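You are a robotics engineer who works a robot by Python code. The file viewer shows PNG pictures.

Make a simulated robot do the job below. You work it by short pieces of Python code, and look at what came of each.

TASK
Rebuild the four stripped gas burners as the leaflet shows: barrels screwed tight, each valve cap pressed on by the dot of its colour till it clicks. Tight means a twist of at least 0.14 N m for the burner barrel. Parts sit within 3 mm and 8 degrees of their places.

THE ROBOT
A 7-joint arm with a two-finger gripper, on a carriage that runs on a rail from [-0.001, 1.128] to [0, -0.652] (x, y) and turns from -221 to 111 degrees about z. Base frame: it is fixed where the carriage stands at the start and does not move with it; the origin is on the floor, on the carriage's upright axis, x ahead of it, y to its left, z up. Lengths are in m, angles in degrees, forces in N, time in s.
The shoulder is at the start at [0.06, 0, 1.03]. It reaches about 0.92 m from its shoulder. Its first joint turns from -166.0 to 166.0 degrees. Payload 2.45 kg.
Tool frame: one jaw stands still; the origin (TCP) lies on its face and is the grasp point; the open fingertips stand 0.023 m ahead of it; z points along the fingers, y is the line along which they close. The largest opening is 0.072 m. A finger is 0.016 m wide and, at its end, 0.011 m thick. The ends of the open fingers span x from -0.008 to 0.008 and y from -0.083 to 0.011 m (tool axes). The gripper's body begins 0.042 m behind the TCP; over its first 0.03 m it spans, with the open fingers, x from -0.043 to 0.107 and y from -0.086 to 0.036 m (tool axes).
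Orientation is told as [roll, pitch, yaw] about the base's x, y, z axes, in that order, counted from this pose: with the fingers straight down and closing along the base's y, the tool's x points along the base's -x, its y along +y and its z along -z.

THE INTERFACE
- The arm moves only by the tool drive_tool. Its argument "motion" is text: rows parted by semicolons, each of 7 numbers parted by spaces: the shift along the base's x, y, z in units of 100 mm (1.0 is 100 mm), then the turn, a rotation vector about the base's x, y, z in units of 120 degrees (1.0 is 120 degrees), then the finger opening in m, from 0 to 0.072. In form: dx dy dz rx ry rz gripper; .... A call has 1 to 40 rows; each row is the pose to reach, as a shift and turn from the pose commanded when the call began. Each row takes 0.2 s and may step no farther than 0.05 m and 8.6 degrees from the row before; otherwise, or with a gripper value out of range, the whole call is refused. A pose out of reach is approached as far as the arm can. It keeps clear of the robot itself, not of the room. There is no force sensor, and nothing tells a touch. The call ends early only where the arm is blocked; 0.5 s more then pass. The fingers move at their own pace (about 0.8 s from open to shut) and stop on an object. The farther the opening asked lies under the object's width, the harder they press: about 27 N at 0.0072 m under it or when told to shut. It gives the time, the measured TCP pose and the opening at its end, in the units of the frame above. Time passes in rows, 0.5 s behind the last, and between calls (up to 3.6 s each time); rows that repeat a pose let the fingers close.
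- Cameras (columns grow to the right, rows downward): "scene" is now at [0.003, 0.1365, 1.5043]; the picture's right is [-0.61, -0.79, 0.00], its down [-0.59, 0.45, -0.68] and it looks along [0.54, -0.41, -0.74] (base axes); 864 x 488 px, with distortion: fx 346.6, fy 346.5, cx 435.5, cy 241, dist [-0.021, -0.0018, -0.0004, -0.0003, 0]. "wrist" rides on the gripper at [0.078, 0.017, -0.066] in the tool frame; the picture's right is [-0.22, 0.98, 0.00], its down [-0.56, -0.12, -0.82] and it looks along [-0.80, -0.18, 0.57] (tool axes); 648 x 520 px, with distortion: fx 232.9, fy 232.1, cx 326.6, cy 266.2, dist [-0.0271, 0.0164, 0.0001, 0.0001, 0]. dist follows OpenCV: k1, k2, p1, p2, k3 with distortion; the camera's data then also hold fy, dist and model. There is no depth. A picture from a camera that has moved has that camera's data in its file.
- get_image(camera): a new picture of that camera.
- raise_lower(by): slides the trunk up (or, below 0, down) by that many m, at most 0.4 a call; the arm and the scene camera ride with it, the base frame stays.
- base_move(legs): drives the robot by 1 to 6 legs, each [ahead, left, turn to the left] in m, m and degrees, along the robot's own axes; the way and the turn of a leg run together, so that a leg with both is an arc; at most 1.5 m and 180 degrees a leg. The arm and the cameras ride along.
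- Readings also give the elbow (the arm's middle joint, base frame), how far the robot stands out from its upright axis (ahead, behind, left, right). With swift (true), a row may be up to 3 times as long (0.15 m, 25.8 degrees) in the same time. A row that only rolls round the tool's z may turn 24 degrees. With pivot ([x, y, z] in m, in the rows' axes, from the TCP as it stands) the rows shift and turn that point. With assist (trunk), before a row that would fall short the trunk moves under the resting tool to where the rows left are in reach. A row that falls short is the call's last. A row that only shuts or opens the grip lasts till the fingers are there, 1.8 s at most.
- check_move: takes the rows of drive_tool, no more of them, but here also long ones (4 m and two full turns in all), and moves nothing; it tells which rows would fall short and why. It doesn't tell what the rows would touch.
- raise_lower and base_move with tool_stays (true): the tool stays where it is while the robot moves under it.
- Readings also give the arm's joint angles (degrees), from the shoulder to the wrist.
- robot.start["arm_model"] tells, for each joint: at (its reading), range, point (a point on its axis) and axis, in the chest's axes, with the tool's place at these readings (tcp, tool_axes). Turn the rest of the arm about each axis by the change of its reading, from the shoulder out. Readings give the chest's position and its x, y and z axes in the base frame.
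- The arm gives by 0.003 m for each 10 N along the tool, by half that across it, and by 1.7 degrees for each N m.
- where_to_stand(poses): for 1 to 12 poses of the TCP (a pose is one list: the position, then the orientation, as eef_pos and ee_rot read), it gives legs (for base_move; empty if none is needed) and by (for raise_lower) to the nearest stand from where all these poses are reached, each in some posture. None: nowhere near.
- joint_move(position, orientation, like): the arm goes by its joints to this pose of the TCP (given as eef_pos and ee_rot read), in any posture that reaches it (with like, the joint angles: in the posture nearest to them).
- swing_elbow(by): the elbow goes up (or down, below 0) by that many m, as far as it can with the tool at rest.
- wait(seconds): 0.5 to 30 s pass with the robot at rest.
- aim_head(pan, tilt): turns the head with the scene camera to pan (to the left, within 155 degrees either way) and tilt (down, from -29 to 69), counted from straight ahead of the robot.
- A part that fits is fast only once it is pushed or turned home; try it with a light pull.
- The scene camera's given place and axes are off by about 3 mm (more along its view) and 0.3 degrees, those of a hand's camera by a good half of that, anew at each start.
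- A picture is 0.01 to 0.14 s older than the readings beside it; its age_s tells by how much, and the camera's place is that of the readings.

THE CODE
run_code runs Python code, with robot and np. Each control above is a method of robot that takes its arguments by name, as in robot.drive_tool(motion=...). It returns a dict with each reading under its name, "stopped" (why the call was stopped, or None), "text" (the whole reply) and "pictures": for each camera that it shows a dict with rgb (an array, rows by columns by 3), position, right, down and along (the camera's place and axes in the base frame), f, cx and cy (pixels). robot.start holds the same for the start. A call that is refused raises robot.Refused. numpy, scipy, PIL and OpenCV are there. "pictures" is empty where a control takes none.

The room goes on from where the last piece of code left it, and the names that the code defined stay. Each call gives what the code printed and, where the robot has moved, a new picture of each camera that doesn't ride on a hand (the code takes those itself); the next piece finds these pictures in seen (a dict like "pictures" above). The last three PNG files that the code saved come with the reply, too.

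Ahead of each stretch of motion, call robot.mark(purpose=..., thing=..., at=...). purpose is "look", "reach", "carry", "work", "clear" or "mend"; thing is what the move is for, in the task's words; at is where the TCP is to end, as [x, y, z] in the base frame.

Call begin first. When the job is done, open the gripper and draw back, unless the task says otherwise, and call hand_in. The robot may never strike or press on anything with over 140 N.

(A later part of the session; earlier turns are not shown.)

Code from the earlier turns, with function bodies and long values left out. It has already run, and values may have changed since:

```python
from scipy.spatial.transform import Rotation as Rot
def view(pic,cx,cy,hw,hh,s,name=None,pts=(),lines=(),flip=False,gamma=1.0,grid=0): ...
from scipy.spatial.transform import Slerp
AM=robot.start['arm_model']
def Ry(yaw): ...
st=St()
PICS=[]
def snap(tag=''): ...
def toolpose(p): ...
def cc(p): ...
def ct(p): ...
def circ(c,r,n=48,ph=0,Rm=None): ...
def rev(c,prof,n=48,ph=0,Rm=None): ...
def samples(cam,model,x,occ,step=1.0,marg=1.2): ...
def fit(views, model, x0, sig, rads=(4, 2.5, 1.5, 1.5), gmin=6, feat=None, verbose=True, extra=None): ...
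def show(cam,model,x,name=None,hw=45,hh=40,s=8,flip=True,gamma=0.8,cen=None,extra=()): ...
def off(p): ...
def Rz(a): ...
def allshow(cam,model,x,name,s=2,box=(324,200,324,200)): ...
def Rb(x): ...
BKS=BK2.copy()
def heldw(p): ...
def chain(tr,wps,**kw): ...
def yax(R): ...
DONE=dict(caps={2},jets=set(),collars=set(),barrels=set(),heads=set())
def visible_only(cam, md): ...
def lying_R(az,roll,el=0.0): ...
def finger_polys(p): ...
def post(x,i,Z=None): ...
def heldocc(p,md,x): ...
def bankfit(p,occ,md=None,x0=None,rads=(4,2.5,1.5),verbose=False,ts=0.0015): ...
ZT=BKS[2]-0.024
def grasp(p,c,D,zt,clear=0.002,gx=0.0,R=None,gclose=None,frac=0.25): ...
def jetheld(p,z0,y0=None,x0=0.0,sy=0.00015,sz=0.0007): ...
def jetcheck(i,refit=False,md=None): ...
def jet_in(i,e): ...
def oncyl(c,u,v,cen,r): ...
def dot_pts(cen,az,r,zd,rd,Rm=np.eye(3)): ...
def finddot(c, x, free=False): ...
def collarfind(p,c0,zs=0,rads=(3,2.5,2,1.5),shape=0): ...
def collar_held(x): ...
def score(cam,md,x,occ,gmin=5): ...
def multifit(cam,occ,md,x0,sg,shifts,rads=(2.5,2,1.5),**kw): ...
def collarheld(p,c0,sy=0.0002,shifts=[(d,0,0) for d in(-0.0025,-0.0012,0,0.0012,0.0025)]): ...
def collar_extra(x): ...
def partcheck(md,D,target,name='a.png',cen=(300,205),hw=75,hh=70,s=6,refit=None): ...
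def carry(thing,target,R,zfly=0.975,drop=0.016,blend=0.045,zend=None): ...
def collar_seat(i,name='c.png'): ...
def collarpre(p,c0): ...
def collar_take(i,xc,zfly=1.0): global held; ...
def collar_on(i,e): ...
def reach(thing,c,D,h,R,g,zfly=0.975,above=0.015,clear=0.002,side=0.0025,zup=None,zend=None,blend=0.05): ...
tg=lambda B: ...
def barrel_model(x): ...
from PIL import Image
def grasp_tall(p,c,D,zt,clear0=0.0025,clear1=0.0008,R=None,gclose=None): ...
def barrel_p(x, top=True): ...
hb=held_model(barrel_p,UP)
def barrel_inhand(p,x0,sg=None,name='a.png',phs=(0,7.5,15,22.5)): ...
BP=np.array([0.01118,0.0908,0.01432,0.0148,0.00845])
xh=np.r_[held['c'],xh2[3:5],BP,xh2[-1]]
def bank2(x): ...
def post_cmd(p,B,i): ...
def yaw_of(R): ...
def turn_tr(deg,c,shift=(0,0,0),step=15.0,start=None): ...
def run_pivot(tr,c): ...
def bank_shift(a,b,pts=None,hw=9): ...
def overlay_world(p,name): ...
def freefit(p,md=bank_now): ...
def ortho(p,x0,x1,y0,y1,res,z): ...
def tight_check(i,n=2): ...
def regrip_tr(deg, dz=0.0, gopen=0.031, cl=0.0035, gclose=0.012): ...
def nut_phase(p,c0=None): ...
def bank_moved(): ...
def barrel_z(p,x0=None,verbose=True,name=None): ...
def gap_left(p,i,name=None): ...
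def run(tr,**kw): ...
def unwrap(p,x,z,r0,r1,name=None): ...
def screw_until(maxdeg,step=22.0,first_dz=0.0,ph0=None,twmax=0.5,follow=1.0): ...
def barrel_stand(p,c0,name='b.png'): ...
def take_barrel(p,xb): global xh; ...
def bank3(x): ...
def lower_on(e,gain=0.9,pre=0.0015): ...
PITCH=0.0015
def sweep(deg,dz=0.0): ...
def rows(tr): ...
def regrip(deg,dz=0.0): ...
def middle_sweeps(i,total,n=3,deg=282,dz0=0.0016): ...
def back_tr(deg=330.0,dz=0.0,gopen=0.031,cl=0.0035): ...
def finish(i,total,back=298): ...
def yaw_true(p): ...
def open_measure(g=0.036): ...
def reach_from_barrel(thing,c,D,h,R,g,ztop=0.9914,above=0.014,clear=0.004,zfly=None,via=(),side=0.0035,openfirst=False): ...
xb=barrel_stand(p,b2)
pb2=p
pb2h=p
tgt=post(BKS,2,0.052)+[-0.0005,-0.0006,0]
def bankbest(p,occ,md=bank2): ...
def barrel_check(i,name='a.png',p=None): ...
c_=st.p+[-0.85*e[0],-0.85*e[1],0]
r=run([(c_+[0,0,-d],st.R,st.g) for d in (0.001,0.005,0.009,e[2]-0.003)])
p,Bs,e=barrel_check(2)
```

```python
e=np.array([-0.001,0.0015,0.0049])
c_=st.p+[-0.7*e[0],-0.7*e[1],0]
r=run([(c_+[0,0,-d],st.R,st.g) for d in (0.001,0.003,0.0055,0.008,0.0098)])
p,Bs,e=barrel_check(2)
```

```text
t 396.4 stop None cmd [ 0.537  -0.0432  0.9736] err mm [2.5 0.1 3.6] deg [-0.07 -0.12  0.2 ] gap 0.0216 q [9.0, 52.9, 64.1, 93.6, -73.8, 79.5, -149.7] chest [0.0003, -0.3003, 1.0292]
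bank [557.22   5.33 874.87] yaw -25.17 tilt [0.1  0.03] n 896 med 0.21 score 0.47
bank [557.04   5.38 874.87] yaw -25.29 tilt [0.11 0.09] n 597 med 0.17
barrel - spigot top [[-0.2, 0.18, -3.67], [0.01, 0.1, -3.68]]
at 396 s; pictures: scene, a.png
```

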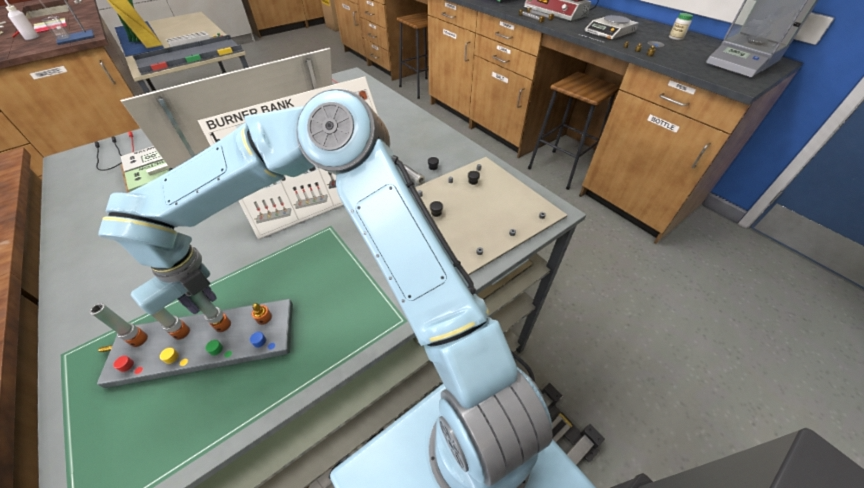

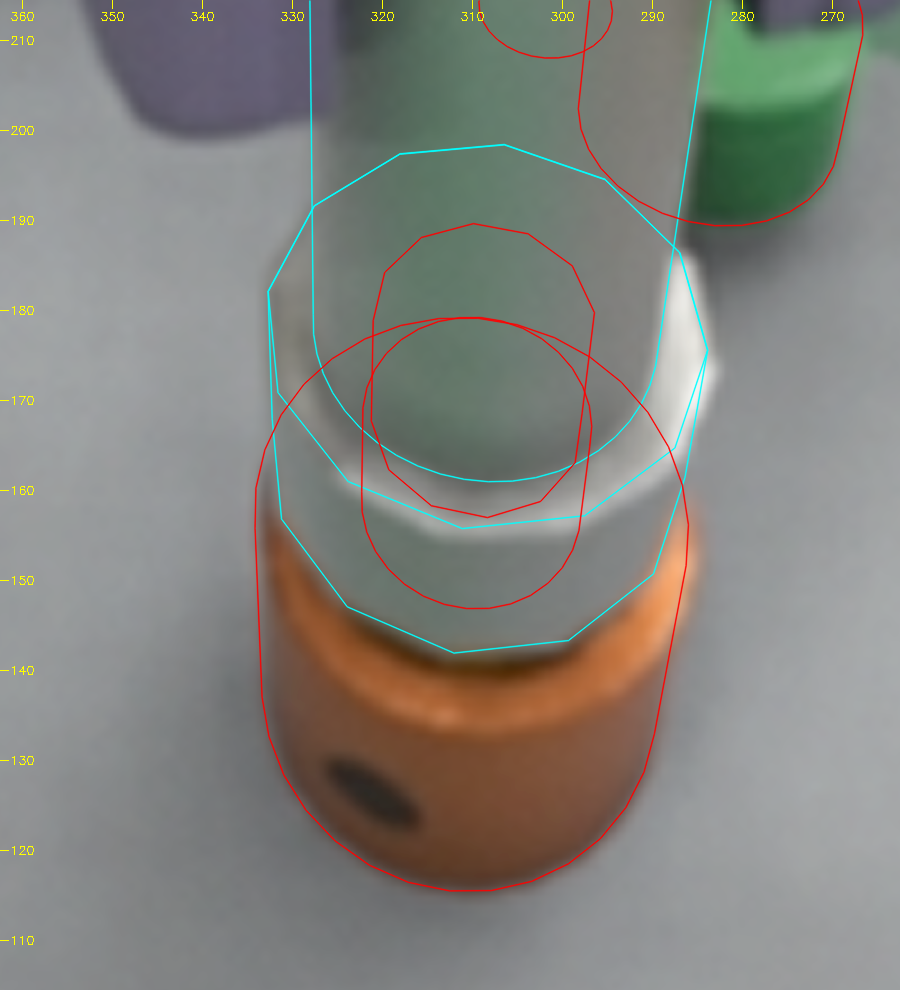

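```python
nut_phase.last=nut_phase(p)[0];print(nut_phase.last);xa=barrel_z(p)
cpiv=np.array([xa[0]-0.0004,-0.0104,0.0]);AX=st.p+st.R@cpiv
sc_before=robot.get_image(camera='scene')['pictures']['scene']
tr=turn_tr(335,cpiv,shift=(0,0,-PITCH*335/360),step=8.56)
zz=np.interp(np.arange(1,len(tr)+1),[0,3,6,12],[0,-0.004,-0.004,0.001])
tr=[(a+[0,0,z],R,g) for (a,R,g),z in zip(tr,zz)]
ck=robot.check_move(motion=rows(tr))['text'];assert ck.startswith('every row'),ck
robot.mark(purpose='work',thing='burner barrel',at=tr[-1][0].round(3).tolist())
r=run(tr);p=snap('screw');nut_phase.last=nut_phase(p)[0];print(nut_phase.last,bank_moved()[0])
def gap_left(p,i,name=None):
    x=barrel_z(p,name=name);B=bankbest(p,finger_polys(p)+heldocc(p,hb,x),bank2);pt,Rt=toolpose(p)
    e=pt+Rt@x[:3]-post(B,i,0.0);print('  nut bottom over bank',np.round(e*1000,2));return e
gap_left(p,2,'a.png')
```

```text
3.7842229477222515
  in hand [  1.45 -10.5   68.52] [-0.01 -0.1 ] score 0.49
t 404.8 stop None cmd [ 0.5412 -0.0415  0.9732] err mm [3.8 1.3 1.4] deg [ 0.   0.  -0.3] gap 0.0216 q [-22.6, 36.8, 8.2, 92.7, -22.2, 59.4, 157.6] chest [0.0006, -0.3001, 1.0292]
4.879767895152603 0.3982461568906788
  in hand [  1.12 -10.45  68.68] [-0.01  0.01] score 0.55
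bank [557.04   6.07 874.85] yaw -26.00 tilt [0.16 0.15] n 671 med 0.20 score 0.36
  nut bottom over bank [ 0.36  0.02 30.8 ]
at 405 s; pictures: scene, a.png
```

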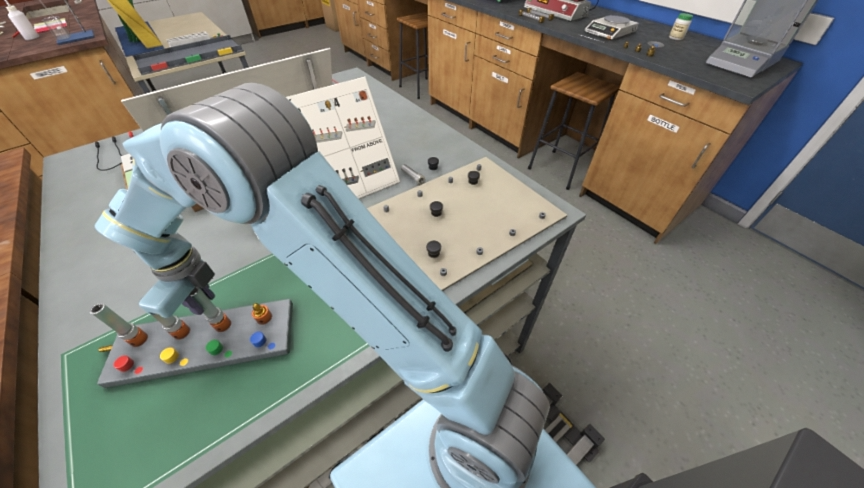

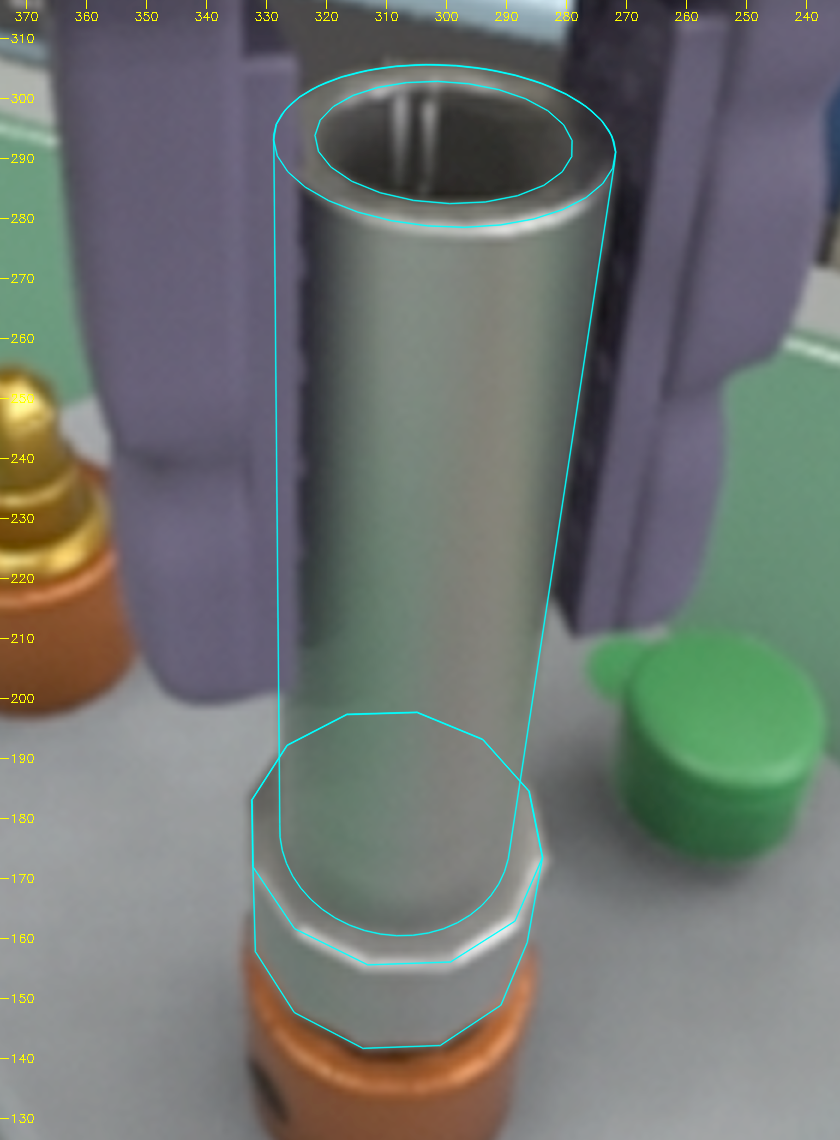

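```python
tot=middle_sweeps(2,335,dz0=0.001)
```

```text
t 412.9 stop None cmd [ 0.5281 -0.0404  0.9742] err mm [1.9 0.7 0.8] deg [-0.06 -0.08  0.2 ] gap 0.0216 q [7.2, 49.7, 60.1, 95.5, -68.7, 75.2, -96.3] chest [0.0004, -0.3001, 1.0296]
t 419.9 stop None cmd [ 0.5412 -0.0415  0.9727] err mm [ 0.7 -0.6  1.4] deg [-0.06  0.08  0.1 ] gap 0.0211 q [-22.6, 36.9, 8.2, 92.9, -22.3, 59.3, 157.3] chest [-0.0003, -0.2997, 1.0313]
phase 5.0 bank px 0.66
  in hand [  2.61 -10.35  69.22] [-0.01 -0.1 ] score 0.60
bank [557.41   6.5  875.15] yaw -25.81 tilt [0.07 0.08] n 685 med 0.21 score 0.35
  nut bottom over bank [ 0.55  0.21 30.3 ]
== total 617 expected 29.5
t 428.6 stop None cmd [ 0.5281 -0.0404  0.9729] err mm [ 1.1  1.6 -0.4] deg [ 0.02 -0.14 -0.1 ] gap 0.0201 q [7.3, 50.3, 60.5, 95.7, -69.6, 75.3, -95.3] chest [-0.0001, -0.2994, 1.0308]
t 435.7 stop None cmd [ 0.5412 -0.0415  0.9715] err mm [1.  0.1 0.5] deg [-0.21  0.09  0.  ] gap 0.0199 q [-21.9, 37.2, 9.4, 93.0, -23.3, 59.3, 158.3] chest [-0.0012, -0.3012, 1.0302]
phase 9.5 bank px 0.46
  in hand [  2.4  -10.37  68.49] [-0.22 -0.09] score 0.58
bank [558.04   5.67 874.09] yaw -25.18 tilt [0.11 0.12] n 693 med 0.30 score 0.36
  nut bottom over bank [-0.73 -0.13 28.2 ]
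== total 899 expected 28.4
t 444.2 stop None cmd [ 0.5281 -0.0404  0.9717] err mm [ 1.6 -0.1 -0.1] deg [-0.2 -0.1  0.1] gap 0.021 q [7.4, 50.5, 60.5, 95.5, -69.8, 75.6, -95.8] chest [-0.0009, -0.3008, 1.0303]
t 451.2 stop None cmd [ 0.5412 -0.0415  0.9704] err mm [2.6 0.2 0.4] deg [-0.03 -0.28 -0.2 ] gap 0.021 q [-21.6, 37.2, 9.7, 93.0, -23.3, 58.7, 158.9] chest [-0.0009, -0.3009, 1.0303]
phase 25.5 bank px 0.50
  in hand [  1.49 -10.26  68.41] [-0.02 -0.06] score 0.54
bank [558.2    6.01 875.75] yaw -25.96 tilt [0.09 0.14] n 678 med 0.28 score 0.37
  nut bottom over bank [ 0.37  0.1  27.18]
== total 1181 expected 27.2
at 451 s; pictures: scene, a.png
```

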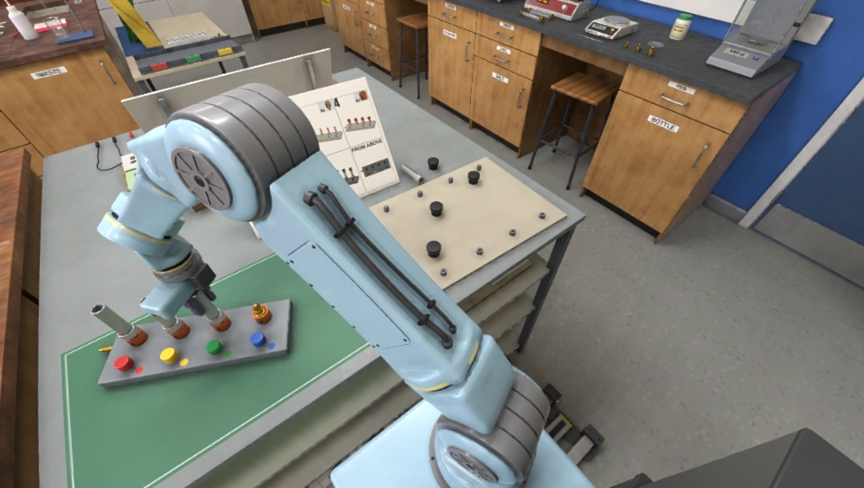

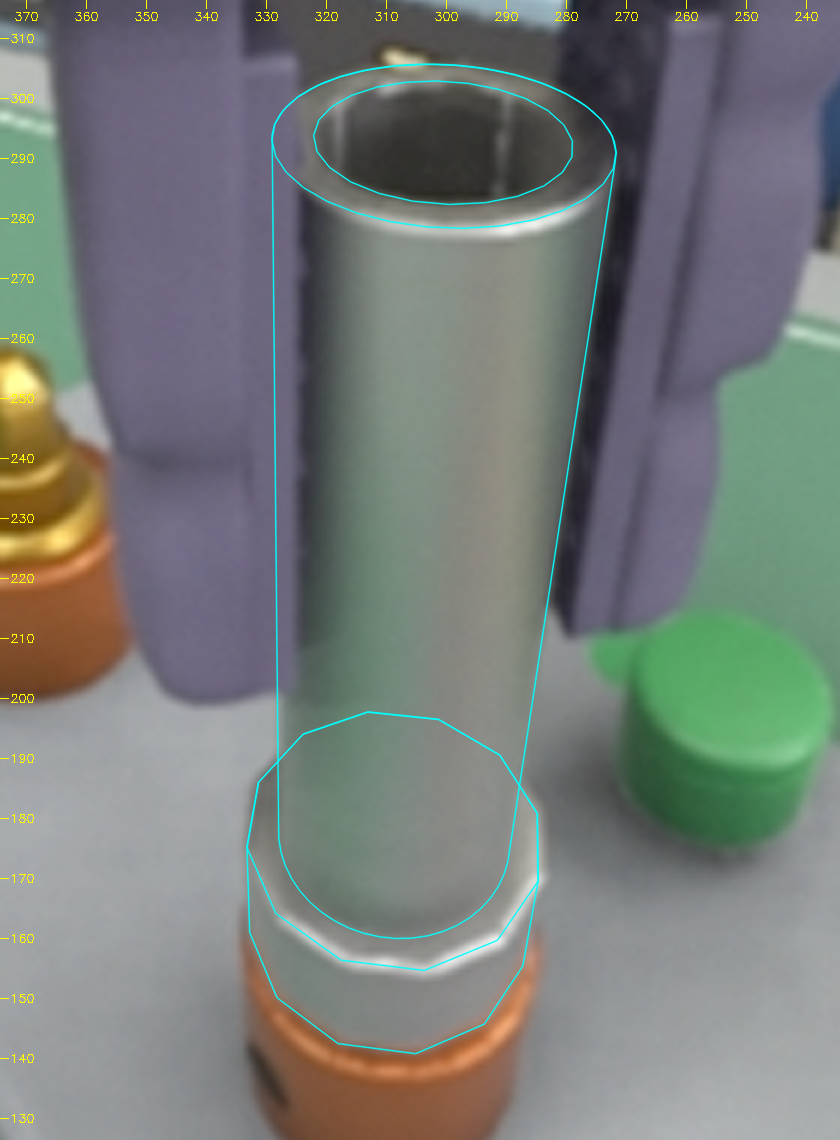

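```python
def finish(i,total,back=298,to=1450):
    regrip(back,0.0002);ph0=nut_phase(snap('regrip'))[0]
    p=sweep(to-total,dz=-0.0002);print('phase at grip %.1f'%ph0)
    ph=nut_phase.last
    n=screw_until(back-(to-total),step=12,ph0=ph,twmax=1.6,follow=0)
    Image.fromarray(np.hstack([view(q,309,155,30,40,8,flip=True,gamma=0.8,grid=10) for q in PICS[-3:]])).save('c.png')
    p=PICS[-1];nut_phase.last=nut_phase(p)[0];gap_left(p,i,'a.png')
finish(2,tot)
```

```text
t 459.9 stop None cmd [ 0.5305 -0.0421  0.9706] err mm [1.3 1.  0.7] deg [-0.17 -0.15  0.2 ] gap 0.0207 q [8.3, 51.9, 62.5, 95.4, -72.2, 77.0, -111.4] chest [-0.001, -0.3008, 1.0306]
t 466.7 stop None cmd [ 0.5447 -0.0376  0.9692] err mm [ 1.8 -1.1  1.2] deg [ 0.15 -0.16  0.4 ] gap 0.0216 q [-16.4, 38.6, 18.0, 91.9, -30.4, 60.2, 134.1] chest [-0.0007, -0.3009, 1.0301]
phase 9.2 bank px 0.45
phase at grip 29.1
turned 12 slip 13.3 twist 0.00 -0.12 bank px 0.51 z 970.2 err [3.  1.1 1. ] j7 144 gap 21.6 None
[[0.46, -0.23, 0.91], [0.27, -0.07, 0.97], [0.46, -0.21, 0.89], [0.11, -0.05, 0.98]]
  in hand [  2.06 -10.55  68.36] [ 0.08 -0.08] score 0.58
bank [556.41   5.17 874.7 ] yaw -25.79 tilt [0.07 0.18] n 318 med 0.30 score 0.63
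  nut bottom over bank [ 0.66  0.21 27.2 ]
at 467 s; pictures: scene, c.png, a.png
```

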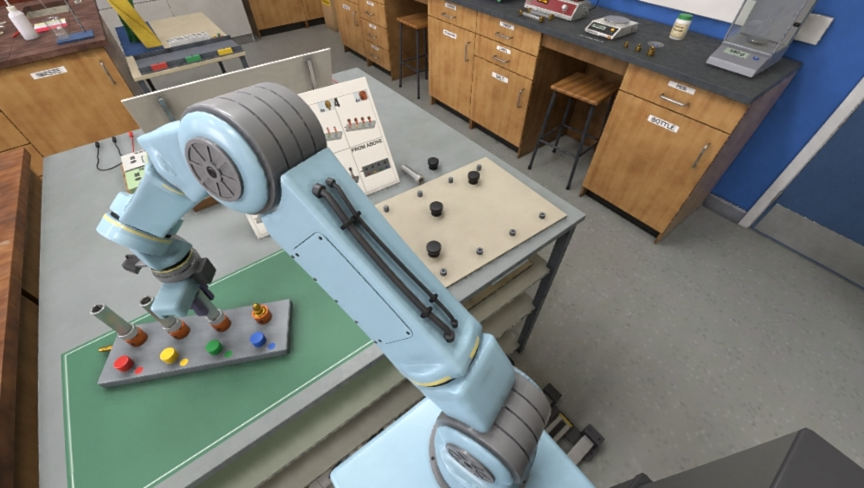

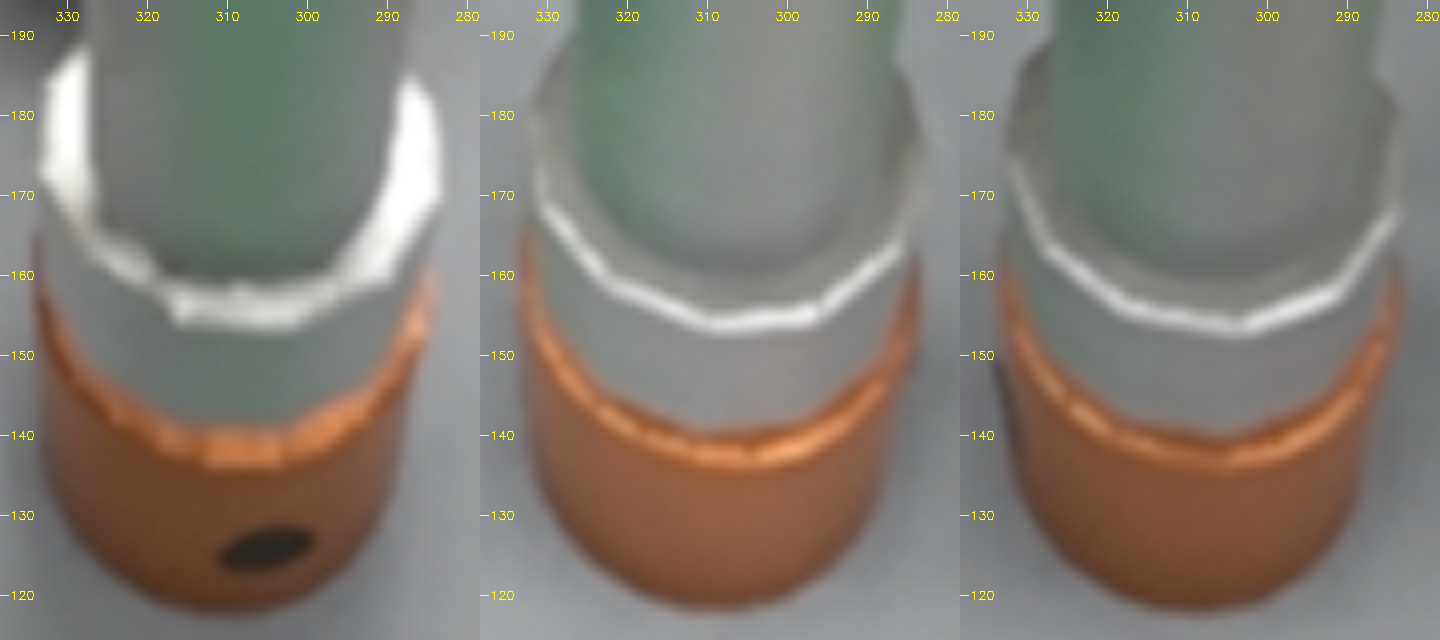

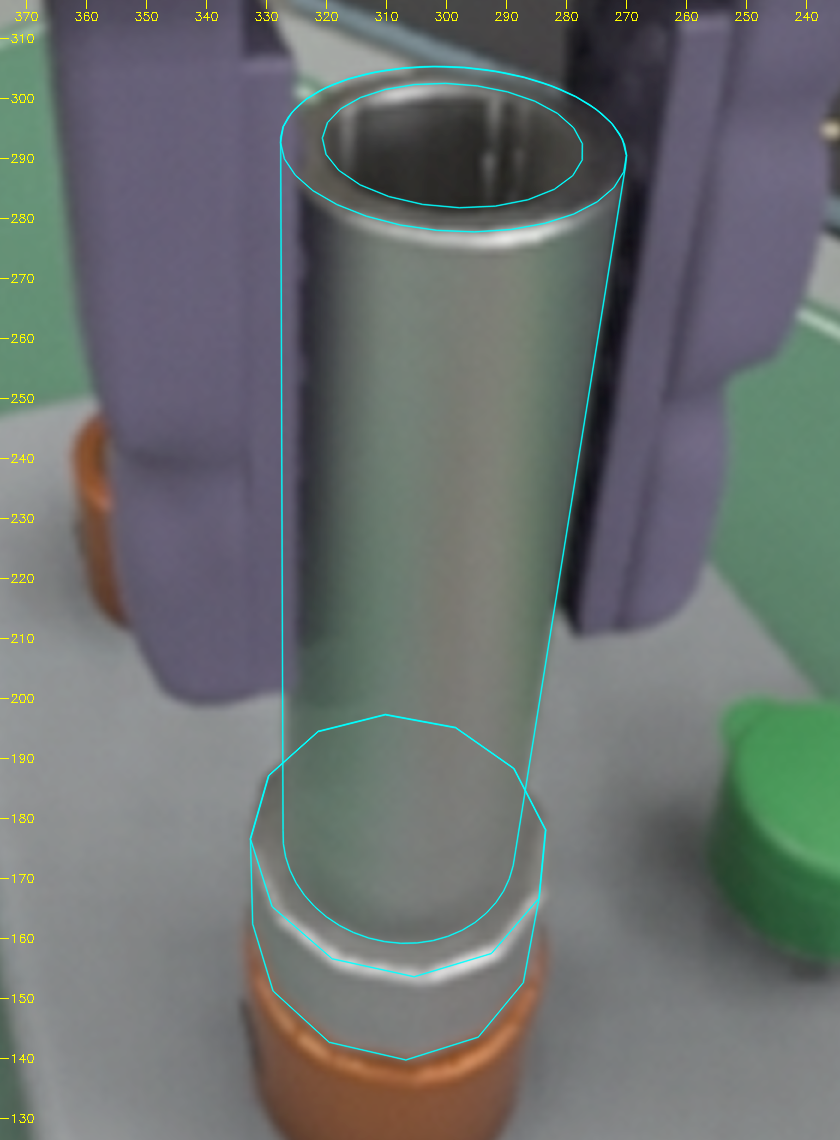

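```python
def bankbest(p,occ,md=bank2,yaws=(0,-0.6,-1.1)):
    import io,contextlib
    pt,Rt=toolpose(p);out=[]
    for dy in np.radians(yaws):
      for d in ([0,0,0],[0.0015,0,0],[-0.0015,0,0],[0,0.0015,0],[0,-0.0015,0]):
        x0=BKS.copy();x0[:3]+=0.7*(Rt-Ry(-25))@np.array([0.0023,-0.0012,0])+d+[0,0,0.0005]
        x0[:3]=pt+Rz(dy)@(x0[:3]-pt);x0[3]+=dy
        with contextlib.redirect_stdout(io.StringIO()): x=bankfit(p,occ,md,x0=x0)
        out.append((score(cc(p),visible_only(cc(p),md),x,occ),x,fit.med,fit.n))
        if fit.med<0.23 and out[-1][0]<0.40: break
      if min(o[0] for o in out)<0.42: break
    sc_,x,med,n=min(out,key=lambda t:t[0]);print('bank',np.round(x[:3]*1000,2),'yaw %.2f'%np.degrees(x[3]),'tilt',np.round(np.degrees(x[19:]),2),'n',n,'med %.2f score %.2f'%(med,sc_));bankbest.x=x;return x
for q in PICS[-3:]:
    nut_phase.last=nut_phase(q)[0];gap_left(q,2)
allshow(cc(p if False else PICS[-1]),visible_only(cc(PICS[-1]),bank2),bankbest.x,'b.png',s=2,box=(324,200,324,200));None
```

```text
in hand [  1.67 -10.25  68.96] [-0.02 -0.15] score 0.42
bank [558.64   4.62 876.46] yaw -24.86 tilt [-0.11  0.05] n 1239 med 0.31 score 0.41
  nut bottom over bank [-0.27  0.07 26.6 ]
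  in hand [  1.73 -10.93  68.88] [-0.02  0.  ] score 0.54
bank [557.33   6.65 876.83] yaw -26.20 tilt [ 0.03 -0.13] n 257 med 0.16 score 0.56
  nut bottom over bank [-0.08 -0.26 25.56]
  in hand [  2.06 -10.55  68.36] [ 0.08 -0.08] score 0.58
bank [556.41   5.17 874.72] yaw -25.79 tilt [0.05 0.18] n 318 med 0.29 score 0.63
  nut bottom over bank [ 0.65  0.21 27.18]
at 467 s; pictures: b.png
```

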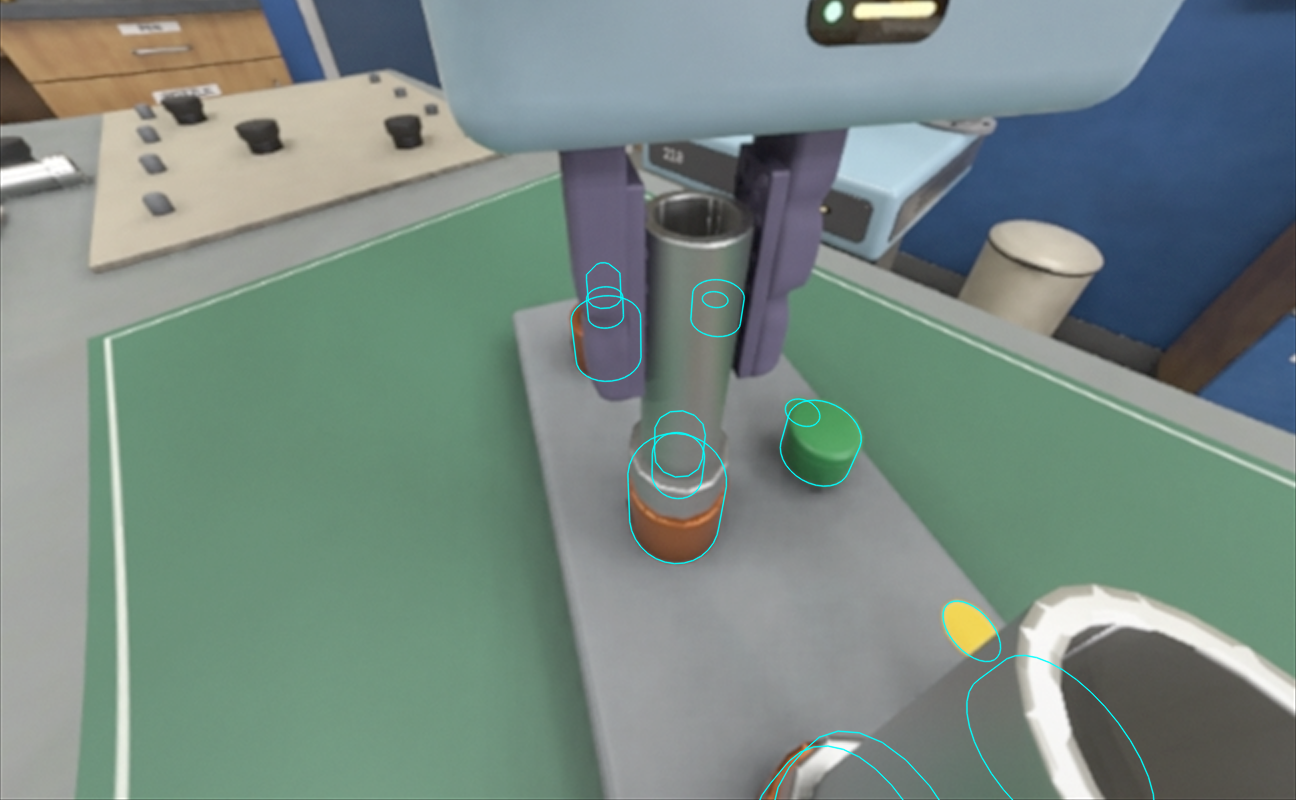

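```python
DONE['barrels'].add(2)
def lying_barrel(x): # x,y,z of the nut face's centre, az, el, phase
    Rm=lying_R(x[3],0,x[4]);c0=np.array(x[:3])
    return [dict(X=rev(c0,[(BP[0],BP[3]),(BP[0],BP[1])],32,0,Rm),hid=[1]),dict(X=rev(c0,[(BP[2],0),(BP[2],BP[3])],12,x[5],Rm),hid=[]),dict(X=circ(c0,BP[4],24,0,Rm)),dict(X=circ(c0,BP[2],12,x[5],Rm))]
res=[]
for q,nm in ((pb2h,'a.png'),(pb2,'b.png')):
    c=cc(q);best=[]
    for d in ([0,0],[.002,0],[-.002,0],[0,.002],[0,-.002],[.002,-.003],[-.002,-.003]):
        x=fit([(c,finger_polys(q))],lying_barrel,np.r_[0.69+d[0],-0.637+d[1],ZT+0.0138,0,-0.03,0],[.003,.003,.001,.05,.02,.3],rads=(4,3,2,1.5),gmin=4,verbose=False);best.append((score(c,lying_barrel,x,finger_polys(q),gmin=4),x))
    sc_,x=min(best,key=lambda t:t[0]);res.append(x);print(np.round(x[:3]*1000,2),np.round(np.degrees(x[3:]),2),round(sc_,2),'off',np.round(off(q)*1000,1));show(c,lying_barrel,x,nm,hw=50,hh=65,s=7)
```

```text
[ 686.98 -637.54  865.82] [ 1.7  -3.04  5.91] 0.41 off [ 2.7 -1.1  0.8]
[ 688.05 -638.89  863.42] [ 1.43 -2.94  6.94] 0.4 off [ 1.9 -0.8 -0.8]
at 467 s; pictures: a.png, b.png
```

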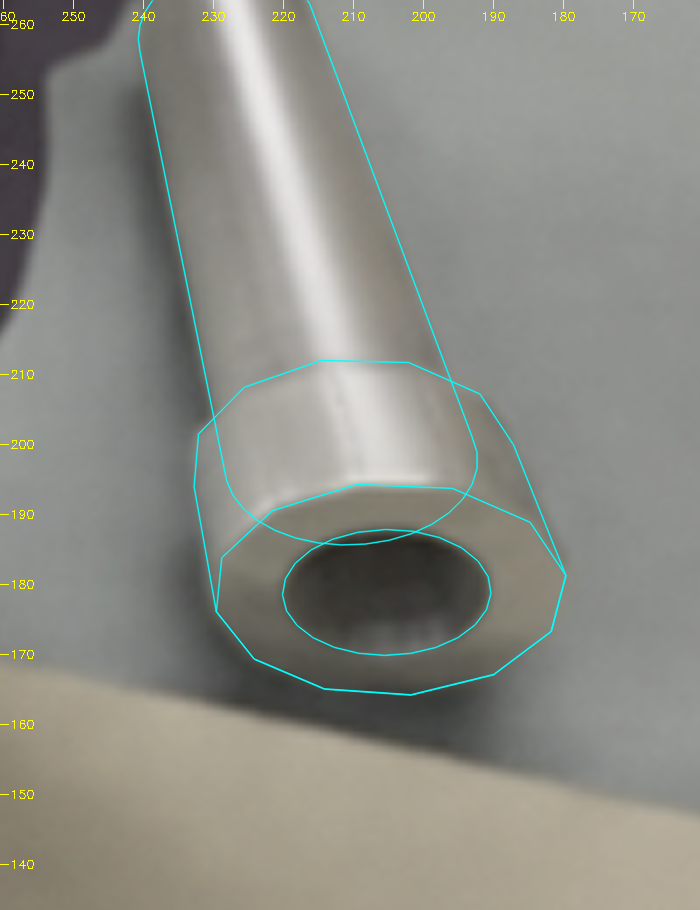

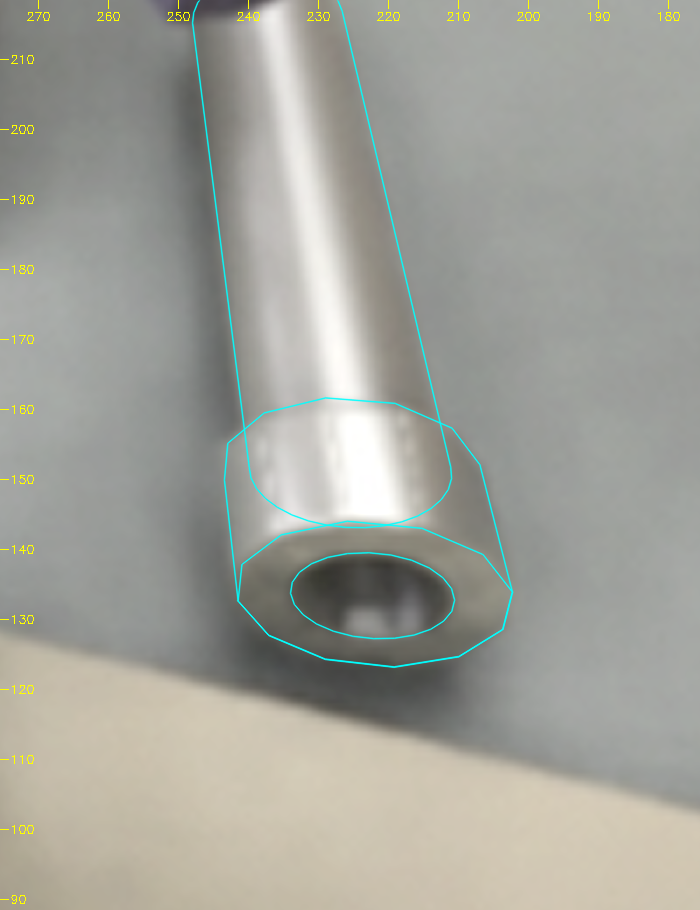

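```python
xl=np.r_[0.6875,-0.638,ZT+0.0142,np.radians(1.6),np.radians(-2.5),0.1]
def R_lying(xl):
    u=lying_R(xl[3],0,xl[4])[:,2];y=np.cross([0,0,-1.],u);y/=np.linalg.norm(y);return np.c_[u,y,np.cross(u,y)]
def R_level(phi,dip=0.0):
    z=np.array([np.cos(np.radians(phi)),np.sin(np.radians(phi)),0]);x=np.array([0,0,1.]);return np.c_[x,np.cross(z,x),z]
Rg=R_lying(xl);SG=0.048
Tg=xl[:3]+SG*Rg[:,0]-Rg@np.array([0,-0.0134,0.0155]);print(Tg,Rg)
cb=np.array([-SG,-0.0106,0.0155])
def longrows(wps):
    # wps: list of (pos,R); split so that rotation vectors stay continuous
    return rows([(np.array(a),R,0.03) for a,R in wps])
def interp(wps,n):
    out=[]
    for (a,Ra),(b,Rb_),k in zip(wps[:-1],wps[1:],n):
        sl=Slerp([0,1],Rot.from_matrix([Ra,Rb_]))
        out+=[(np.array(a)+(np.array(b)-np.array(a))*t,sl(t).as_matrix()) for t in np.linspace(0,1,k+1)[1:]]
    return out
for by in (-0.45,-0.5,-0.55,-0.6,-0.65):
  for branch in ('cw','ccw'):
    sh=np.array([0,-0.30-by,0])
    res=[]
    for phi in (10,30,50,70,90):
        Rh=R_level(phi);Th=post(BKS,3,0.032)-Rh@cb
        up=np.r_[st.p[:2],1.04]
        w=[(st.p,st.R),(up,st.R)];n=[1]
        if branch=='ccw': w.append((np.r_[0.6,-0.3,1.02],Ry(30)));n.append(4)
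        w+=[(Tg+sh+[0,0,0.08],Rg),(Tg+sh,Rg),(Tg+sh+[-0.03,0,0.12],Rg),(Th+sh+[0,0,0.06],Rh),(Th+sh,Rh)];n+=[6,1,1,12,2]
        try: t=robot.check_move(motion=longrows(interp(w,n)))['text']
        except robot.Refused as ex: t='REF '+str(ex)
        res.append((phi,t[:150]))
    print(by,branch)
    for a in res: print('    ',a)
```

```text
[ 0.7365 -0.65    0.8782] [[ 0.9987  0.0279 -0.0436]
 [ 0.0279 -0.9996 -0.0012]
 [-0.0436  0.     -0.999 ]]
-0.45 cw
     (10, 'every row is in reach')
     (30, 'every row is in reach')
     (50, 'every row is in reach')
     (70, 'every row is in reach')
     (90, 'every row is in reach')
-0.45 ccw
     (10, 'would fall short: row 10, 11, 12, 13, 14, 15, 22, 23, 24, 25, 26, 27 (row 10: joint 7 at its end (1 is at the shoulder); short by 0.008 m and 5.0 degr')
     (30, 'would fall short: row 10, 11, 12, 13, 14, 15, 16, 22, 23, 24, 25, 26, 27 (row 10: joint 7 at its end (1 is at the shoulder); short by 0.008 m and 5.0 ')
     (50, 'would fall short: row 10, 11, 12, 13, 14, 15, 16, 23, 24, 25, 26, 27 (row 10: joint 7 at its end (1 is at the shoulder); short by 0.008 m and 5.0 degr')
     (70, 'would fall short: row 10, 11, 12, 13, 14, 15, 16, 17, 18 (row 10: joint 7 at its end (1 is at the shoulder); short by 0.008 m and 5.0 degrees; another')
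     (90, 'would fall short: row 10, 11, 12, 13, 14, 15, 16, 17, 18, 19, 20, 21, 22, 23, 24, 25 (row 10: joint 7 at its end (1 is at the shoulder); short by 0.00')
-0.5 cw
     (10, 'every row is in reach')
     (30, 'every row is in reach')
     (50, 'every row is in reach')
     (70, 'every row is in reach')
     (90, 'every row is in reach')
-0.5 ccw
     (10, 'would fall short: row 11, 12, 13, 14, 15 (row 11: joint 7 at its end (1 is at the shoulder); short by 0.037 m and 26.0 degrees; another posture of the')
     (30, 'would fall short: row 11, 12, 13, 14, 15, 22, 23, 24, 25, 26, 27 (row 11: joint 7 at its end (1 is at the shoulder); short by 0.037 m and 26.0 degrees')
     (50, 'would fall short: row 11, 12, 13, 14, 15, 16, 23, 24, 25, 26, 27 (row 11: joint 7 at its end (1 is at the shoulder); short by 0.037 m and 26.0 degrees')
     (70, 'would fall short: row 11, 12, 13, 14, 15, 16, 17 (row 11: joint 7 at its end (1 is at the shoulder); short by 0.037 m and 26.0 degrees; another postur')
     (90, 'would fall short: row 11, 12, 13, 14, 15, 16, 17, 18, 19, 24 (row 11: joint 7 at its end (1 is at the shoulder); short by 0.037 m and 26.0 degrees; an')
-0.55 cw
     (10, 'every row is in reach')
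     (30, 'every row is in reach')
     (50, 'every row is in reach')
     (70, 'every row is in reach')
     (90, 'every row is in reach')
-0.55 ccw
     (10, 'would fall short: row 11, 12, 13, 14, 15 (row 11: joint 7 at its end (1 is at the shoulder); short by 0.026 m and 22.0 degrees; another posture of the')
     (30, 'would fall short: row 11, 12, 13, 14, 15, 22, 23, 24, 25, 26, 27 (row 11: joint 7 at its end (1 is at the shoulder); short by 0.026 m and 22.0 degrees')
     (50, 'would fall short: row 11, 12, 13, 14, 15, 22, 23, 24, 25, 26, 27 (row 11: joint 7 at its end (1 is at the shoulder); short by 0.026 m and 22.0 degrees')
     (70, 'would fall short: row 11, 12, 13, 14, 15, 16, 27 (row 11: joint 7 at its end (1 is at the shoulder); short by 0.026 m and 22.0 degrees; another postur')
     (90, 'would fall short: row 11, 12, 13, 14, 15, 16, 17 (row 11: joint 7 at its end (1 is at the shoulder); short by 0.026 m and 22.0 degrees; another postur')
-0.6 cw
     (10, 'every row is in reach')
     (30, 'every row is in reach')
     (50, 'every row is in reach')
     (70, 'every row is in reach')
     (90, 'every row is in reach')
-0.6 ccw
     (10, 'would fall short: row 11, 12, 13, 14 (row 11: joint 7 at its end (1 is at the shoulder); short by 0.019 m and 19.0 degrees; another posture of the arm')
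     (30, 'would fall short: row 11, 12, 13, 14, 23, 24, 25, 26, 27 (row 11: joint 7 at its end (1 is at the shoulder); short by 0.019 m and 19.0 degrees; anothe')
     (50, 'would fall short: row 11, 12, 13, 14, 15, 22, 23, 24, 25, 26, 27 (row 11: joint 7 at its end (1 is at the shoulder); short by 0.019 m and 19.0 degrees')
     (70, 'would fall short: row 11, 12, 13, 14, 15, 27 (row 11: joint 7 at its end (1 is at the shoulder); short by 0.019 m and 19.0 degrees; another posture of')
     (90, 'would fall short: row 11, 12, 13, 14, 15, 16 (row 11: joint 7 at its end (1 is at the shoulder); short by 0.019 m and 19.0 degrees; another posture of')
-0.65 cw
     (10, 'every row is in reach')
     (30, 'every row is in reach')
     (50, 'every row is in reach')
     (70, 'every row is in reach')
     (90, 'every row is in reach')
-0.65 ccw
     (10, 'would fall short: row 11, 12, 13, 14 (row 11: joint 7 at its end (1 is at the shoulder); short by 0.015 m and 15.0 degrees; another posture of the arm')
     (30, 'would fall short: row 11, 12, 13, 14, 23, 24, 25, 26, 27 (row 11: joint 7 at its end (1 is at the shoulder); short by 0.015 m and 15.0 degrees; anothe')
     (50, 'would fall short: row 11, 12, 13, 14, 22, 23, 24, 25, 26, 27 (row 11: joint 7 at its end (1 is at the shoulder); short by 0.015 m and 15.0 degrees; an')
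     (70, 'would fall short: row 11, 12, 13, 14, 15, 26, 27 (row 11: joint 7 at its end (1 is at the shoulder); short by 0.015 m and 15.0 degrees; another postur')
     (90, 'would fall short: row 11, 12, 13, 14, 15 (row 11: joint 7 at its end (1 is at the shoulder); short by 0.015 m and 15.0 degrees; another posture of the')
at 467 s; pictures: scene
```

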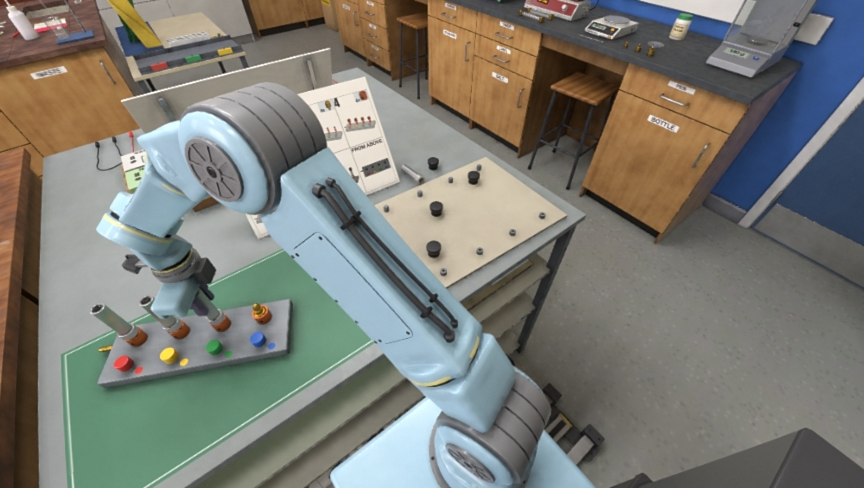

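```python
def fk_all(q,chest):
    T=np.eye(4);P=[];Ax=[]
    for i in range(7):
        a=np.array(AM['axis'][i]);a=a/np.linalg.norm(a);p=np.array(AM['point'][i])
        P.append(T[:3,:3]@p+T[:3,3]+chest);Ax.append(T[:3,:3]@a)
        R=Rot.from_rotvec(a*np.radians(q[i]-AM['at'][i])).as_matrix()
        Ti=np.eye(4);Ti[:3,:3]=R;Ti[:3,3]=p-R@p;T=T@Ti
    E=np.eye(4);E[:3,:3]=np.array(AM['tool_axes']).T;E[:3,3]=AM['tcp'];T=T@E;T[:3,3]+=chest
    return T,np.array(P),np.array(Ax)
LIM=np.array(AM['range'])
def ik_step(q,chest,p,R,W=np.ones(7),it=8):
    q=np.array(q,float)
    for _ in range(it):
        T,P,Ax=fk_all(q,chest);e=np.r_[p-T[:3,3],Rot.from_matrix(R@T[:3,:3].T).as_rotvec()]
        if np.linalg.norm(e)<1e-5: break
        J=np.vstack([np.cross(Ax,T[:3,3]-P).T,Ax.T]);w=W.copy()
        for _ in range(2):
            dq=np.degrees(w*(J.T@np.linalg.solve((J*w)@J.T+1e-6*np.eye(6),e)))
            bad=((q+dq>LIM[:,1])|(q+dq<LIM[:,0]))
            if not bad.any(): break
            w=w*np.where(bad,1e-4,1)
        q=np.clip(q+dq,LIM[:,0],LIM[:,1])
    return q,np.linalg.norm(e)
def simulate(q,chest,poses,every=1,W=np.ones(7),verbose=True):
    out=[]
    for k,(p,R,*_) in enumerate(poses):
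        q,e=ik_step(q,chest,np.array(p),R,W);T,P,Ax=fk_all(q,chest);out.append(q)
        if verbose and (k%every==0 or k==len(poses)-1): print(k,np.round(p,3),np.round(q),'elbow',np.round(P[3],2),'wrist',np.round(P[5],3),'%.4f'%e)
    return out
# test on the last full sweep
q0=[9.0, 52.9, 64.1, 93.6, -73.8, 79.5, -149.7];ch=np.array([0,-0.30,1.03])
tt=turn_tr(335,cpiv,step=4,start=(np.array([0.537,-0.0432,0.9736]),Ry(195),0))
simulate(q0,ch,tt,every=100);print('real [-22.6, 36.8, 8.2, 92.7, -22.2, 59.4, 157.6]')
qn=st.r['joint angles']
for by,phi in ((-0.5,45),(-0.5,20),(-0.5,70)):
    print('base',by,'phi',phi);ch=np.array([0,by,1.03]);Rh=R_level(phi);Th=post(BKS,3,0.032)-Rh@cb
    s0=np.r_[st.p[:2],1.04]+[0,by+0.3,0]
    w=[(s0,st.R),(Tg+[0,0,0.08],Rg),(Tg,Rg),(Tg+[-0.03,0,0.12],Rg),(Th+[0,0,0.06],Rh),(Th,Rh)]
    simulate(qn,ch,interp(w,[20,4,4,60,4]),every=7)
```

```text
0 [ 0.536 -0.043  0.974] [   9.   53.   64.   94.  -74.   79. -145.] elbow [ 0.39 -0.32  1.26] wrist [ 0.536 -0.043  1.155] 0.0000
83 [ 0.541 -0.042  0.974] [-23.  37.   7.  93. -21.  59. 157.] elbow [ 0.31 -0.19  1.33] wrist [ 0.541 -0.042  1.155] 0.0000
real [-22.6, 36.8, 8.2, 92.7, -22.2, 59.4, 157.6]
base -0.5 phi 45
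0 [ 0.553 -0.26   1.036] [-16.  33.  15.  88. -29.  70. 140.] elbow [ 0.3  -0.42  1.35] wrist [ 0.553 -0.26   1.218] 0.0000
7 [ 0.621 -0.404  1.007] [ -4.  38.   8.  85. -25.  69. 141.] elbow [ 0.34 -0.47  1.33] wrist [ 0.624 -0.403  1.189] 0.0000
14 [ 0.688 -0.547  0.979] [  6.  48.   3.  68. -24.  77. 140.] elbow [ 0.39 -0.53  1.27] wrist [ 0.694 -0.546  1.16 ] 0.0000
21 [ 0.736 -0.65   0.918] [ 12.  64.  -1.  45. -25.  87. 141.] elbow [ 0.43 -0.58  1.17] wrist [ 0.744 -0.65   1.1  ] 0.0000
28 [ 0.703 -0.641  0.998] [ 12.  52.  -0.  57. -24.  86. 140.] elbow [ 0.4  -0.57  1.25] wrist [ 0.706 -0.643  1.18 ] 0.0000
35 [ 0.679 -0.58   1.   ] [ 12.  42.   5.  78. -13.  61. 147.] elbow [ 0.35 -0.56  1.31] wrist [ 0.651 -0.596  1.179] 0.0000
42 [ 0.655 -0.518  1.002] [ 14.  35.  12.  94.  -2.  40. 149.] elbow [ 0.32 -0.55  1.34] wrist [ 0.598 -0.551  1.172] 0.0000
49 [ 0.631 -0.457  1.004] [ 18.  32.  23. 106.   9.  20. 148.] elbow [ 0.3  -0.56  1.36] wrist [ 0.548 -0.506  1.158] 0.0000
56 [ 0.606 -0.395  1.006] [ 25.  32.  40. 116.  17.  -1. 148.] elbow [ 0.29 -0.58  1.36] wrist [ 0.502 -0.462  1.139] 0.0000
63 [ 0.582 -0.334  1.008] [ 27.  37.  52. 124.  18. -23. 153.] elbow [ 0.31 -0.59  1.34] wrist [ 0.462 -0.417  1.115] 0.0000
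70 [ 0.558 -0.272  1.01 ] [ 23.  42.  56. 128.  19. -43. 158.] elbow [ 0.34 -0.58  1.32] wrist [ 0.427 -0.371  1.088] 0.0000
77 [ 0.534 -0.21   1.012] [ 16.  48.  58. 130.  20. -63. 161.] elbow [ 0.37 -0.55  1.29] wrist [ 0.4   -0.323  1.058] 0.0000
84 [ 0.51  -0.149  1.014] [  7.  55.  58. 129.  19. -79. 161.] elbow [ 0.4  -0.51  1.25] wrist [ 0.378 -0.273  1.028] 0.0000
91 [ 0.499 -0.122  0.955] [  2.  66.  54. 126.  14. -91. 161.] elbow [ 0.44 -0.48  1.17] wrist [ 0.371 -0.251  0.955] 0.0000
base -0.5 phi 20
0 [ 0.553 -0.26   1.036] [-16.  33.  15.  88. -29.  70. 140.] elbow [ 0.3  -0.42  1.35] wrist [ 0.553 -0.26   1.218] 0.0000
7 [ 0.621 -0.404  1.007] [ -4.  38.   8.  85. -25.  69. 141.] elbow [ 0.34 -0.47  1.33] wrist [ 0.624 -0.403  1.189] 0.0000
14 [ 0.688 -0.547  0.979] [  6.  48.   3.  68. -24.  77. 140.] elbow [ 0.39 -0.53  1.27] wrist [ 0.694 -0.546  1.16 ] 0.0000
21 [ 0.736 -0.65   0.918] [ 12.  64.  -1.  45. -25.  87. 141.] elbow [ 0.43 -0.58  1.17] wrist [ 0.744 -0.65   1.1  ] 0.0000
28 [ 0.703 -0.641  0.998] [ 12.  52.  -0.  57. -24.  85. 141.] elbow [ 0.39 -0.57  1.25] wrist [ 0.706 -0.642  1.18 ] 0.0000
35 [ 0.678 -0.579  1.   ] [ 10.  41.   3.  80. -14.  59. 152.] elbow [ 0.35 -0.55  1.31] wrist [ 0.648 -0.587  1.179] 0.0000
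42 [ 0.653 -0.517  1.002] [  8.  34.   7.  96.  -5.  36. 159.] elbow [ 0.31 -0.53  1.35] wrist [ 0.59  -0.532  1.172] 0.0000
49 [ 0.628 -0.455  1.004] [  5.  29.  10. 108.   2.  14. 167.] elbow [ 0.29 -0.51  1.37] wrist [ 0.536 -0.478  1.159] 0.0000
56 [ 0.603 -0.394  1.006] [ -1.  26.  11. 118.  13.  -7. 171.] elbow [ 0.27 -0.49  1.38] wrist [ 0.484 -0.425  1.14 ] 0.0000
63 [ 0.578 -0.332  1.008] [ -5.  26.  17. 126.  27. -30. 171.] elbow [ 0.27 -0.47  1.38] wrist [ 0.438 -0.371  1.117] 0.0000
70 [ 0.553 -0.27   1.01 ] [ -5.  31.  30. 129.  41. -55. 172.] elbow [ 0.29 -0.46  1.36] wrist [ 0.396 -0.317  1.09 ] 0.0000
77 [ 0.528 -0.208  1.012] [ -3.  41.  45. 130.  53. -83. 172.] elbow [ 0.34 -0.46  1.32] wrist [ 0.361 -0.262  1.06 ] 0.0000
84 [ 0.503 -0.146  1.014] [  -5.   54.   57.  127.   59. -110.  171.] elbow [ 0.4  -0.44  1.25] wrist [ 0.332 -0.206  1.028] 0.0000
91 [ 0.492 -0.119  0.955] [  -6.   73.   61.  124.   55. -129.  171.] elbow [ 0.45 -0.42  1.13] wrist [ 0.321 -0.181  0.955] 0.0000
base -0.5 phi 70
0 [ 0.553 -0.26   1.036] [-16.  33.  15.  88. -29.  70. 140.] elbow [ 0.3  -0.42  1.35] wrist [ 0.553 -0.26   1.218] 0.0000
7 [ 0.621 -0.404  1.007] [ -4.  38.   8.  85. -25.  69. 141.] elbow [ 0.34 -0.47  1.33] wrist [ 0.624 -0.403  1.189] 0.0000
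14 [ 0.688 -0.547  0.979] [  6.  48.   3.  68. -24.  77. 140.] elbow [ 0.39 -0.53  1.27] wrist [ 0.694 -0.546  1.16 ] 0.0000
21 [ 0.736 -0.65   0.918] [ 12.  64.  -1.  45. -25.  87. 141.] elbow [ 0.43 -0.58  1.17] wrist [ 0.744 -0.65   1.1  ] 0.0000
28 [ 0.703 -0.641  0.998] [ 12.  52.  -0.  57. -24.  86. 140.] elbow [ 0.4  -0.57  1.25] wrist [ 0.707 -0.644  1.18 ] 0.0000
35 [ 0.68 -0.58  1.  ] [ 14.  43.   7.  76. -13.  64. 142.] elbow [ 0.36 -0.57  1.3 ] wrist [ 0.656 -0.604  1.179] 0.0000
42 [ 0.657 -0.518  1.002] [ 18.  37.  16.  91.  -1.  46. 139.] elbow [ 0.32 -0.57  1.33] wrist [ 0.609 -0.567  1.171] 0.0000
49 [ 0.634 -0.457  1.004] [ 24.  35.  30. 102.  12.  30. 133.] elbow [ 0.31 -0.59  1.34] wrist [ 0.566 -0.53   1.156] 0.0000
56 [ 0.61  -0.395  1.006] [ 34.  39.  49. 111.  21.  13. 125.] elbow [ 0.3  -0.63  1.33] wrist [ 0.53  -0.493  1.136] 0.0000
63 [ 0.587 -0.333  1.008] [ 39.  49.  65. 118.  22.  -5. 123.] elbow [ 0.33 -0.67  1.28] wrist [ 0.499 -0.454  1.112] 0.0000
70 [ 0.564 -0.272  1.01 ] [ 37.  60.  74. 122.  18. -19. 122.] elbow [ 0.37 -0.69  1.22] wrist [ 0.476 -0.412  1.085] 0.0000
77 [ 0.541 -0.21   1.012] [ 32.  71.  79. 123.  10. -29. 120.] elbow [ 0.41 -0.67  1.15] wrist [ 0.459 -0.366  1.056] 0.0000
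84 [ 0.517 -0.149  1.014] [ 25.  81.  82. 122.  -0. -33. 117.] elbow [ 0.44 -0.64  1.09] wrist [ 0.448 -0.316  1.027] 0.0000
91 [ 0.507 -0.122  0.955] [ 22.  94.  80. 119. -12. -33. 113.] elbow [ 0.45 -0.62  1.  ] wrist [ 0.445 -0.293  0.955] 0.0000
at 467 s; pictures: none, as the robot has not moved
```

```python
def resync(r):
    # after a base move: the commanded pose has ridden along
    st.r=r;print(r['robot x, y, heading'],r['eef_pos'],r['ee_rot'],r['chest position'],r['stopped'])
s0=st.p+yax(st.R)*0.0035+[0,0,0.002];up=s0.copy();up[2]=1.035
robot.mark(purpose='clear',thing='burner barrel',at=up.round(3).tolist())
r0=run(chain([(st.p,st.R,0.036),(s0,st.R,0.036)],[(up,)],v1=0.012))
pup=snap('clear2')
robot.mark(purpose='reach',thing='burner barrel',at=[0.733,-0.65,0.878])
r=robot.base_move(legs=[[0,-0.2,0]]);resync(r)
print(r['text'])
```

```text
t 469.1 stop None cmd [ 0.5464 -0.0413  1.035 ] err mm [ 0.2  1.  -1.2] deg [-0.14 -0.03  0.  ] gap 0.0355 q [-18.7, 33.7, 14.2, 87.6, -28.6, 70.5, 138.8] chest [-0.001, -0.3009, 1.03]
[0.0024, -0.499, -0.3] [0.5483, -0.245, 1.0341] [0.0, 0.0, -123.2] [-0.0, -0.5014, 1.0293] None
t: 470.5
eef_pos: [0.5483, -0.245, 1.0341]
ee_rot: [0.0, 0.0, -123.2]
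finger_gap: 0.0355
joint angles: [-18.6, 33.7, 14.2, 87.6, -28.6, 70.4, 138.8]
elbow: [0.301, -0.4097, 1.3463]
trunk travel left (down, up): [-0.512, 0.078]
robot x, y, heading: [0.0024, -0.499, -0.3]
stands out: [0.633, 0.228, 1.839, 0.361]
chest position: [-0.0, -0.5014, 1.0293]
chest axes: [[1.0, -0.0014, 0.0], [0.0014, 1.0, 0.0011], [0.0, -0.0011, 1.0]]
head pan, tilt: [-37.4, 47.5]
at 471 s; pictures: scene
```

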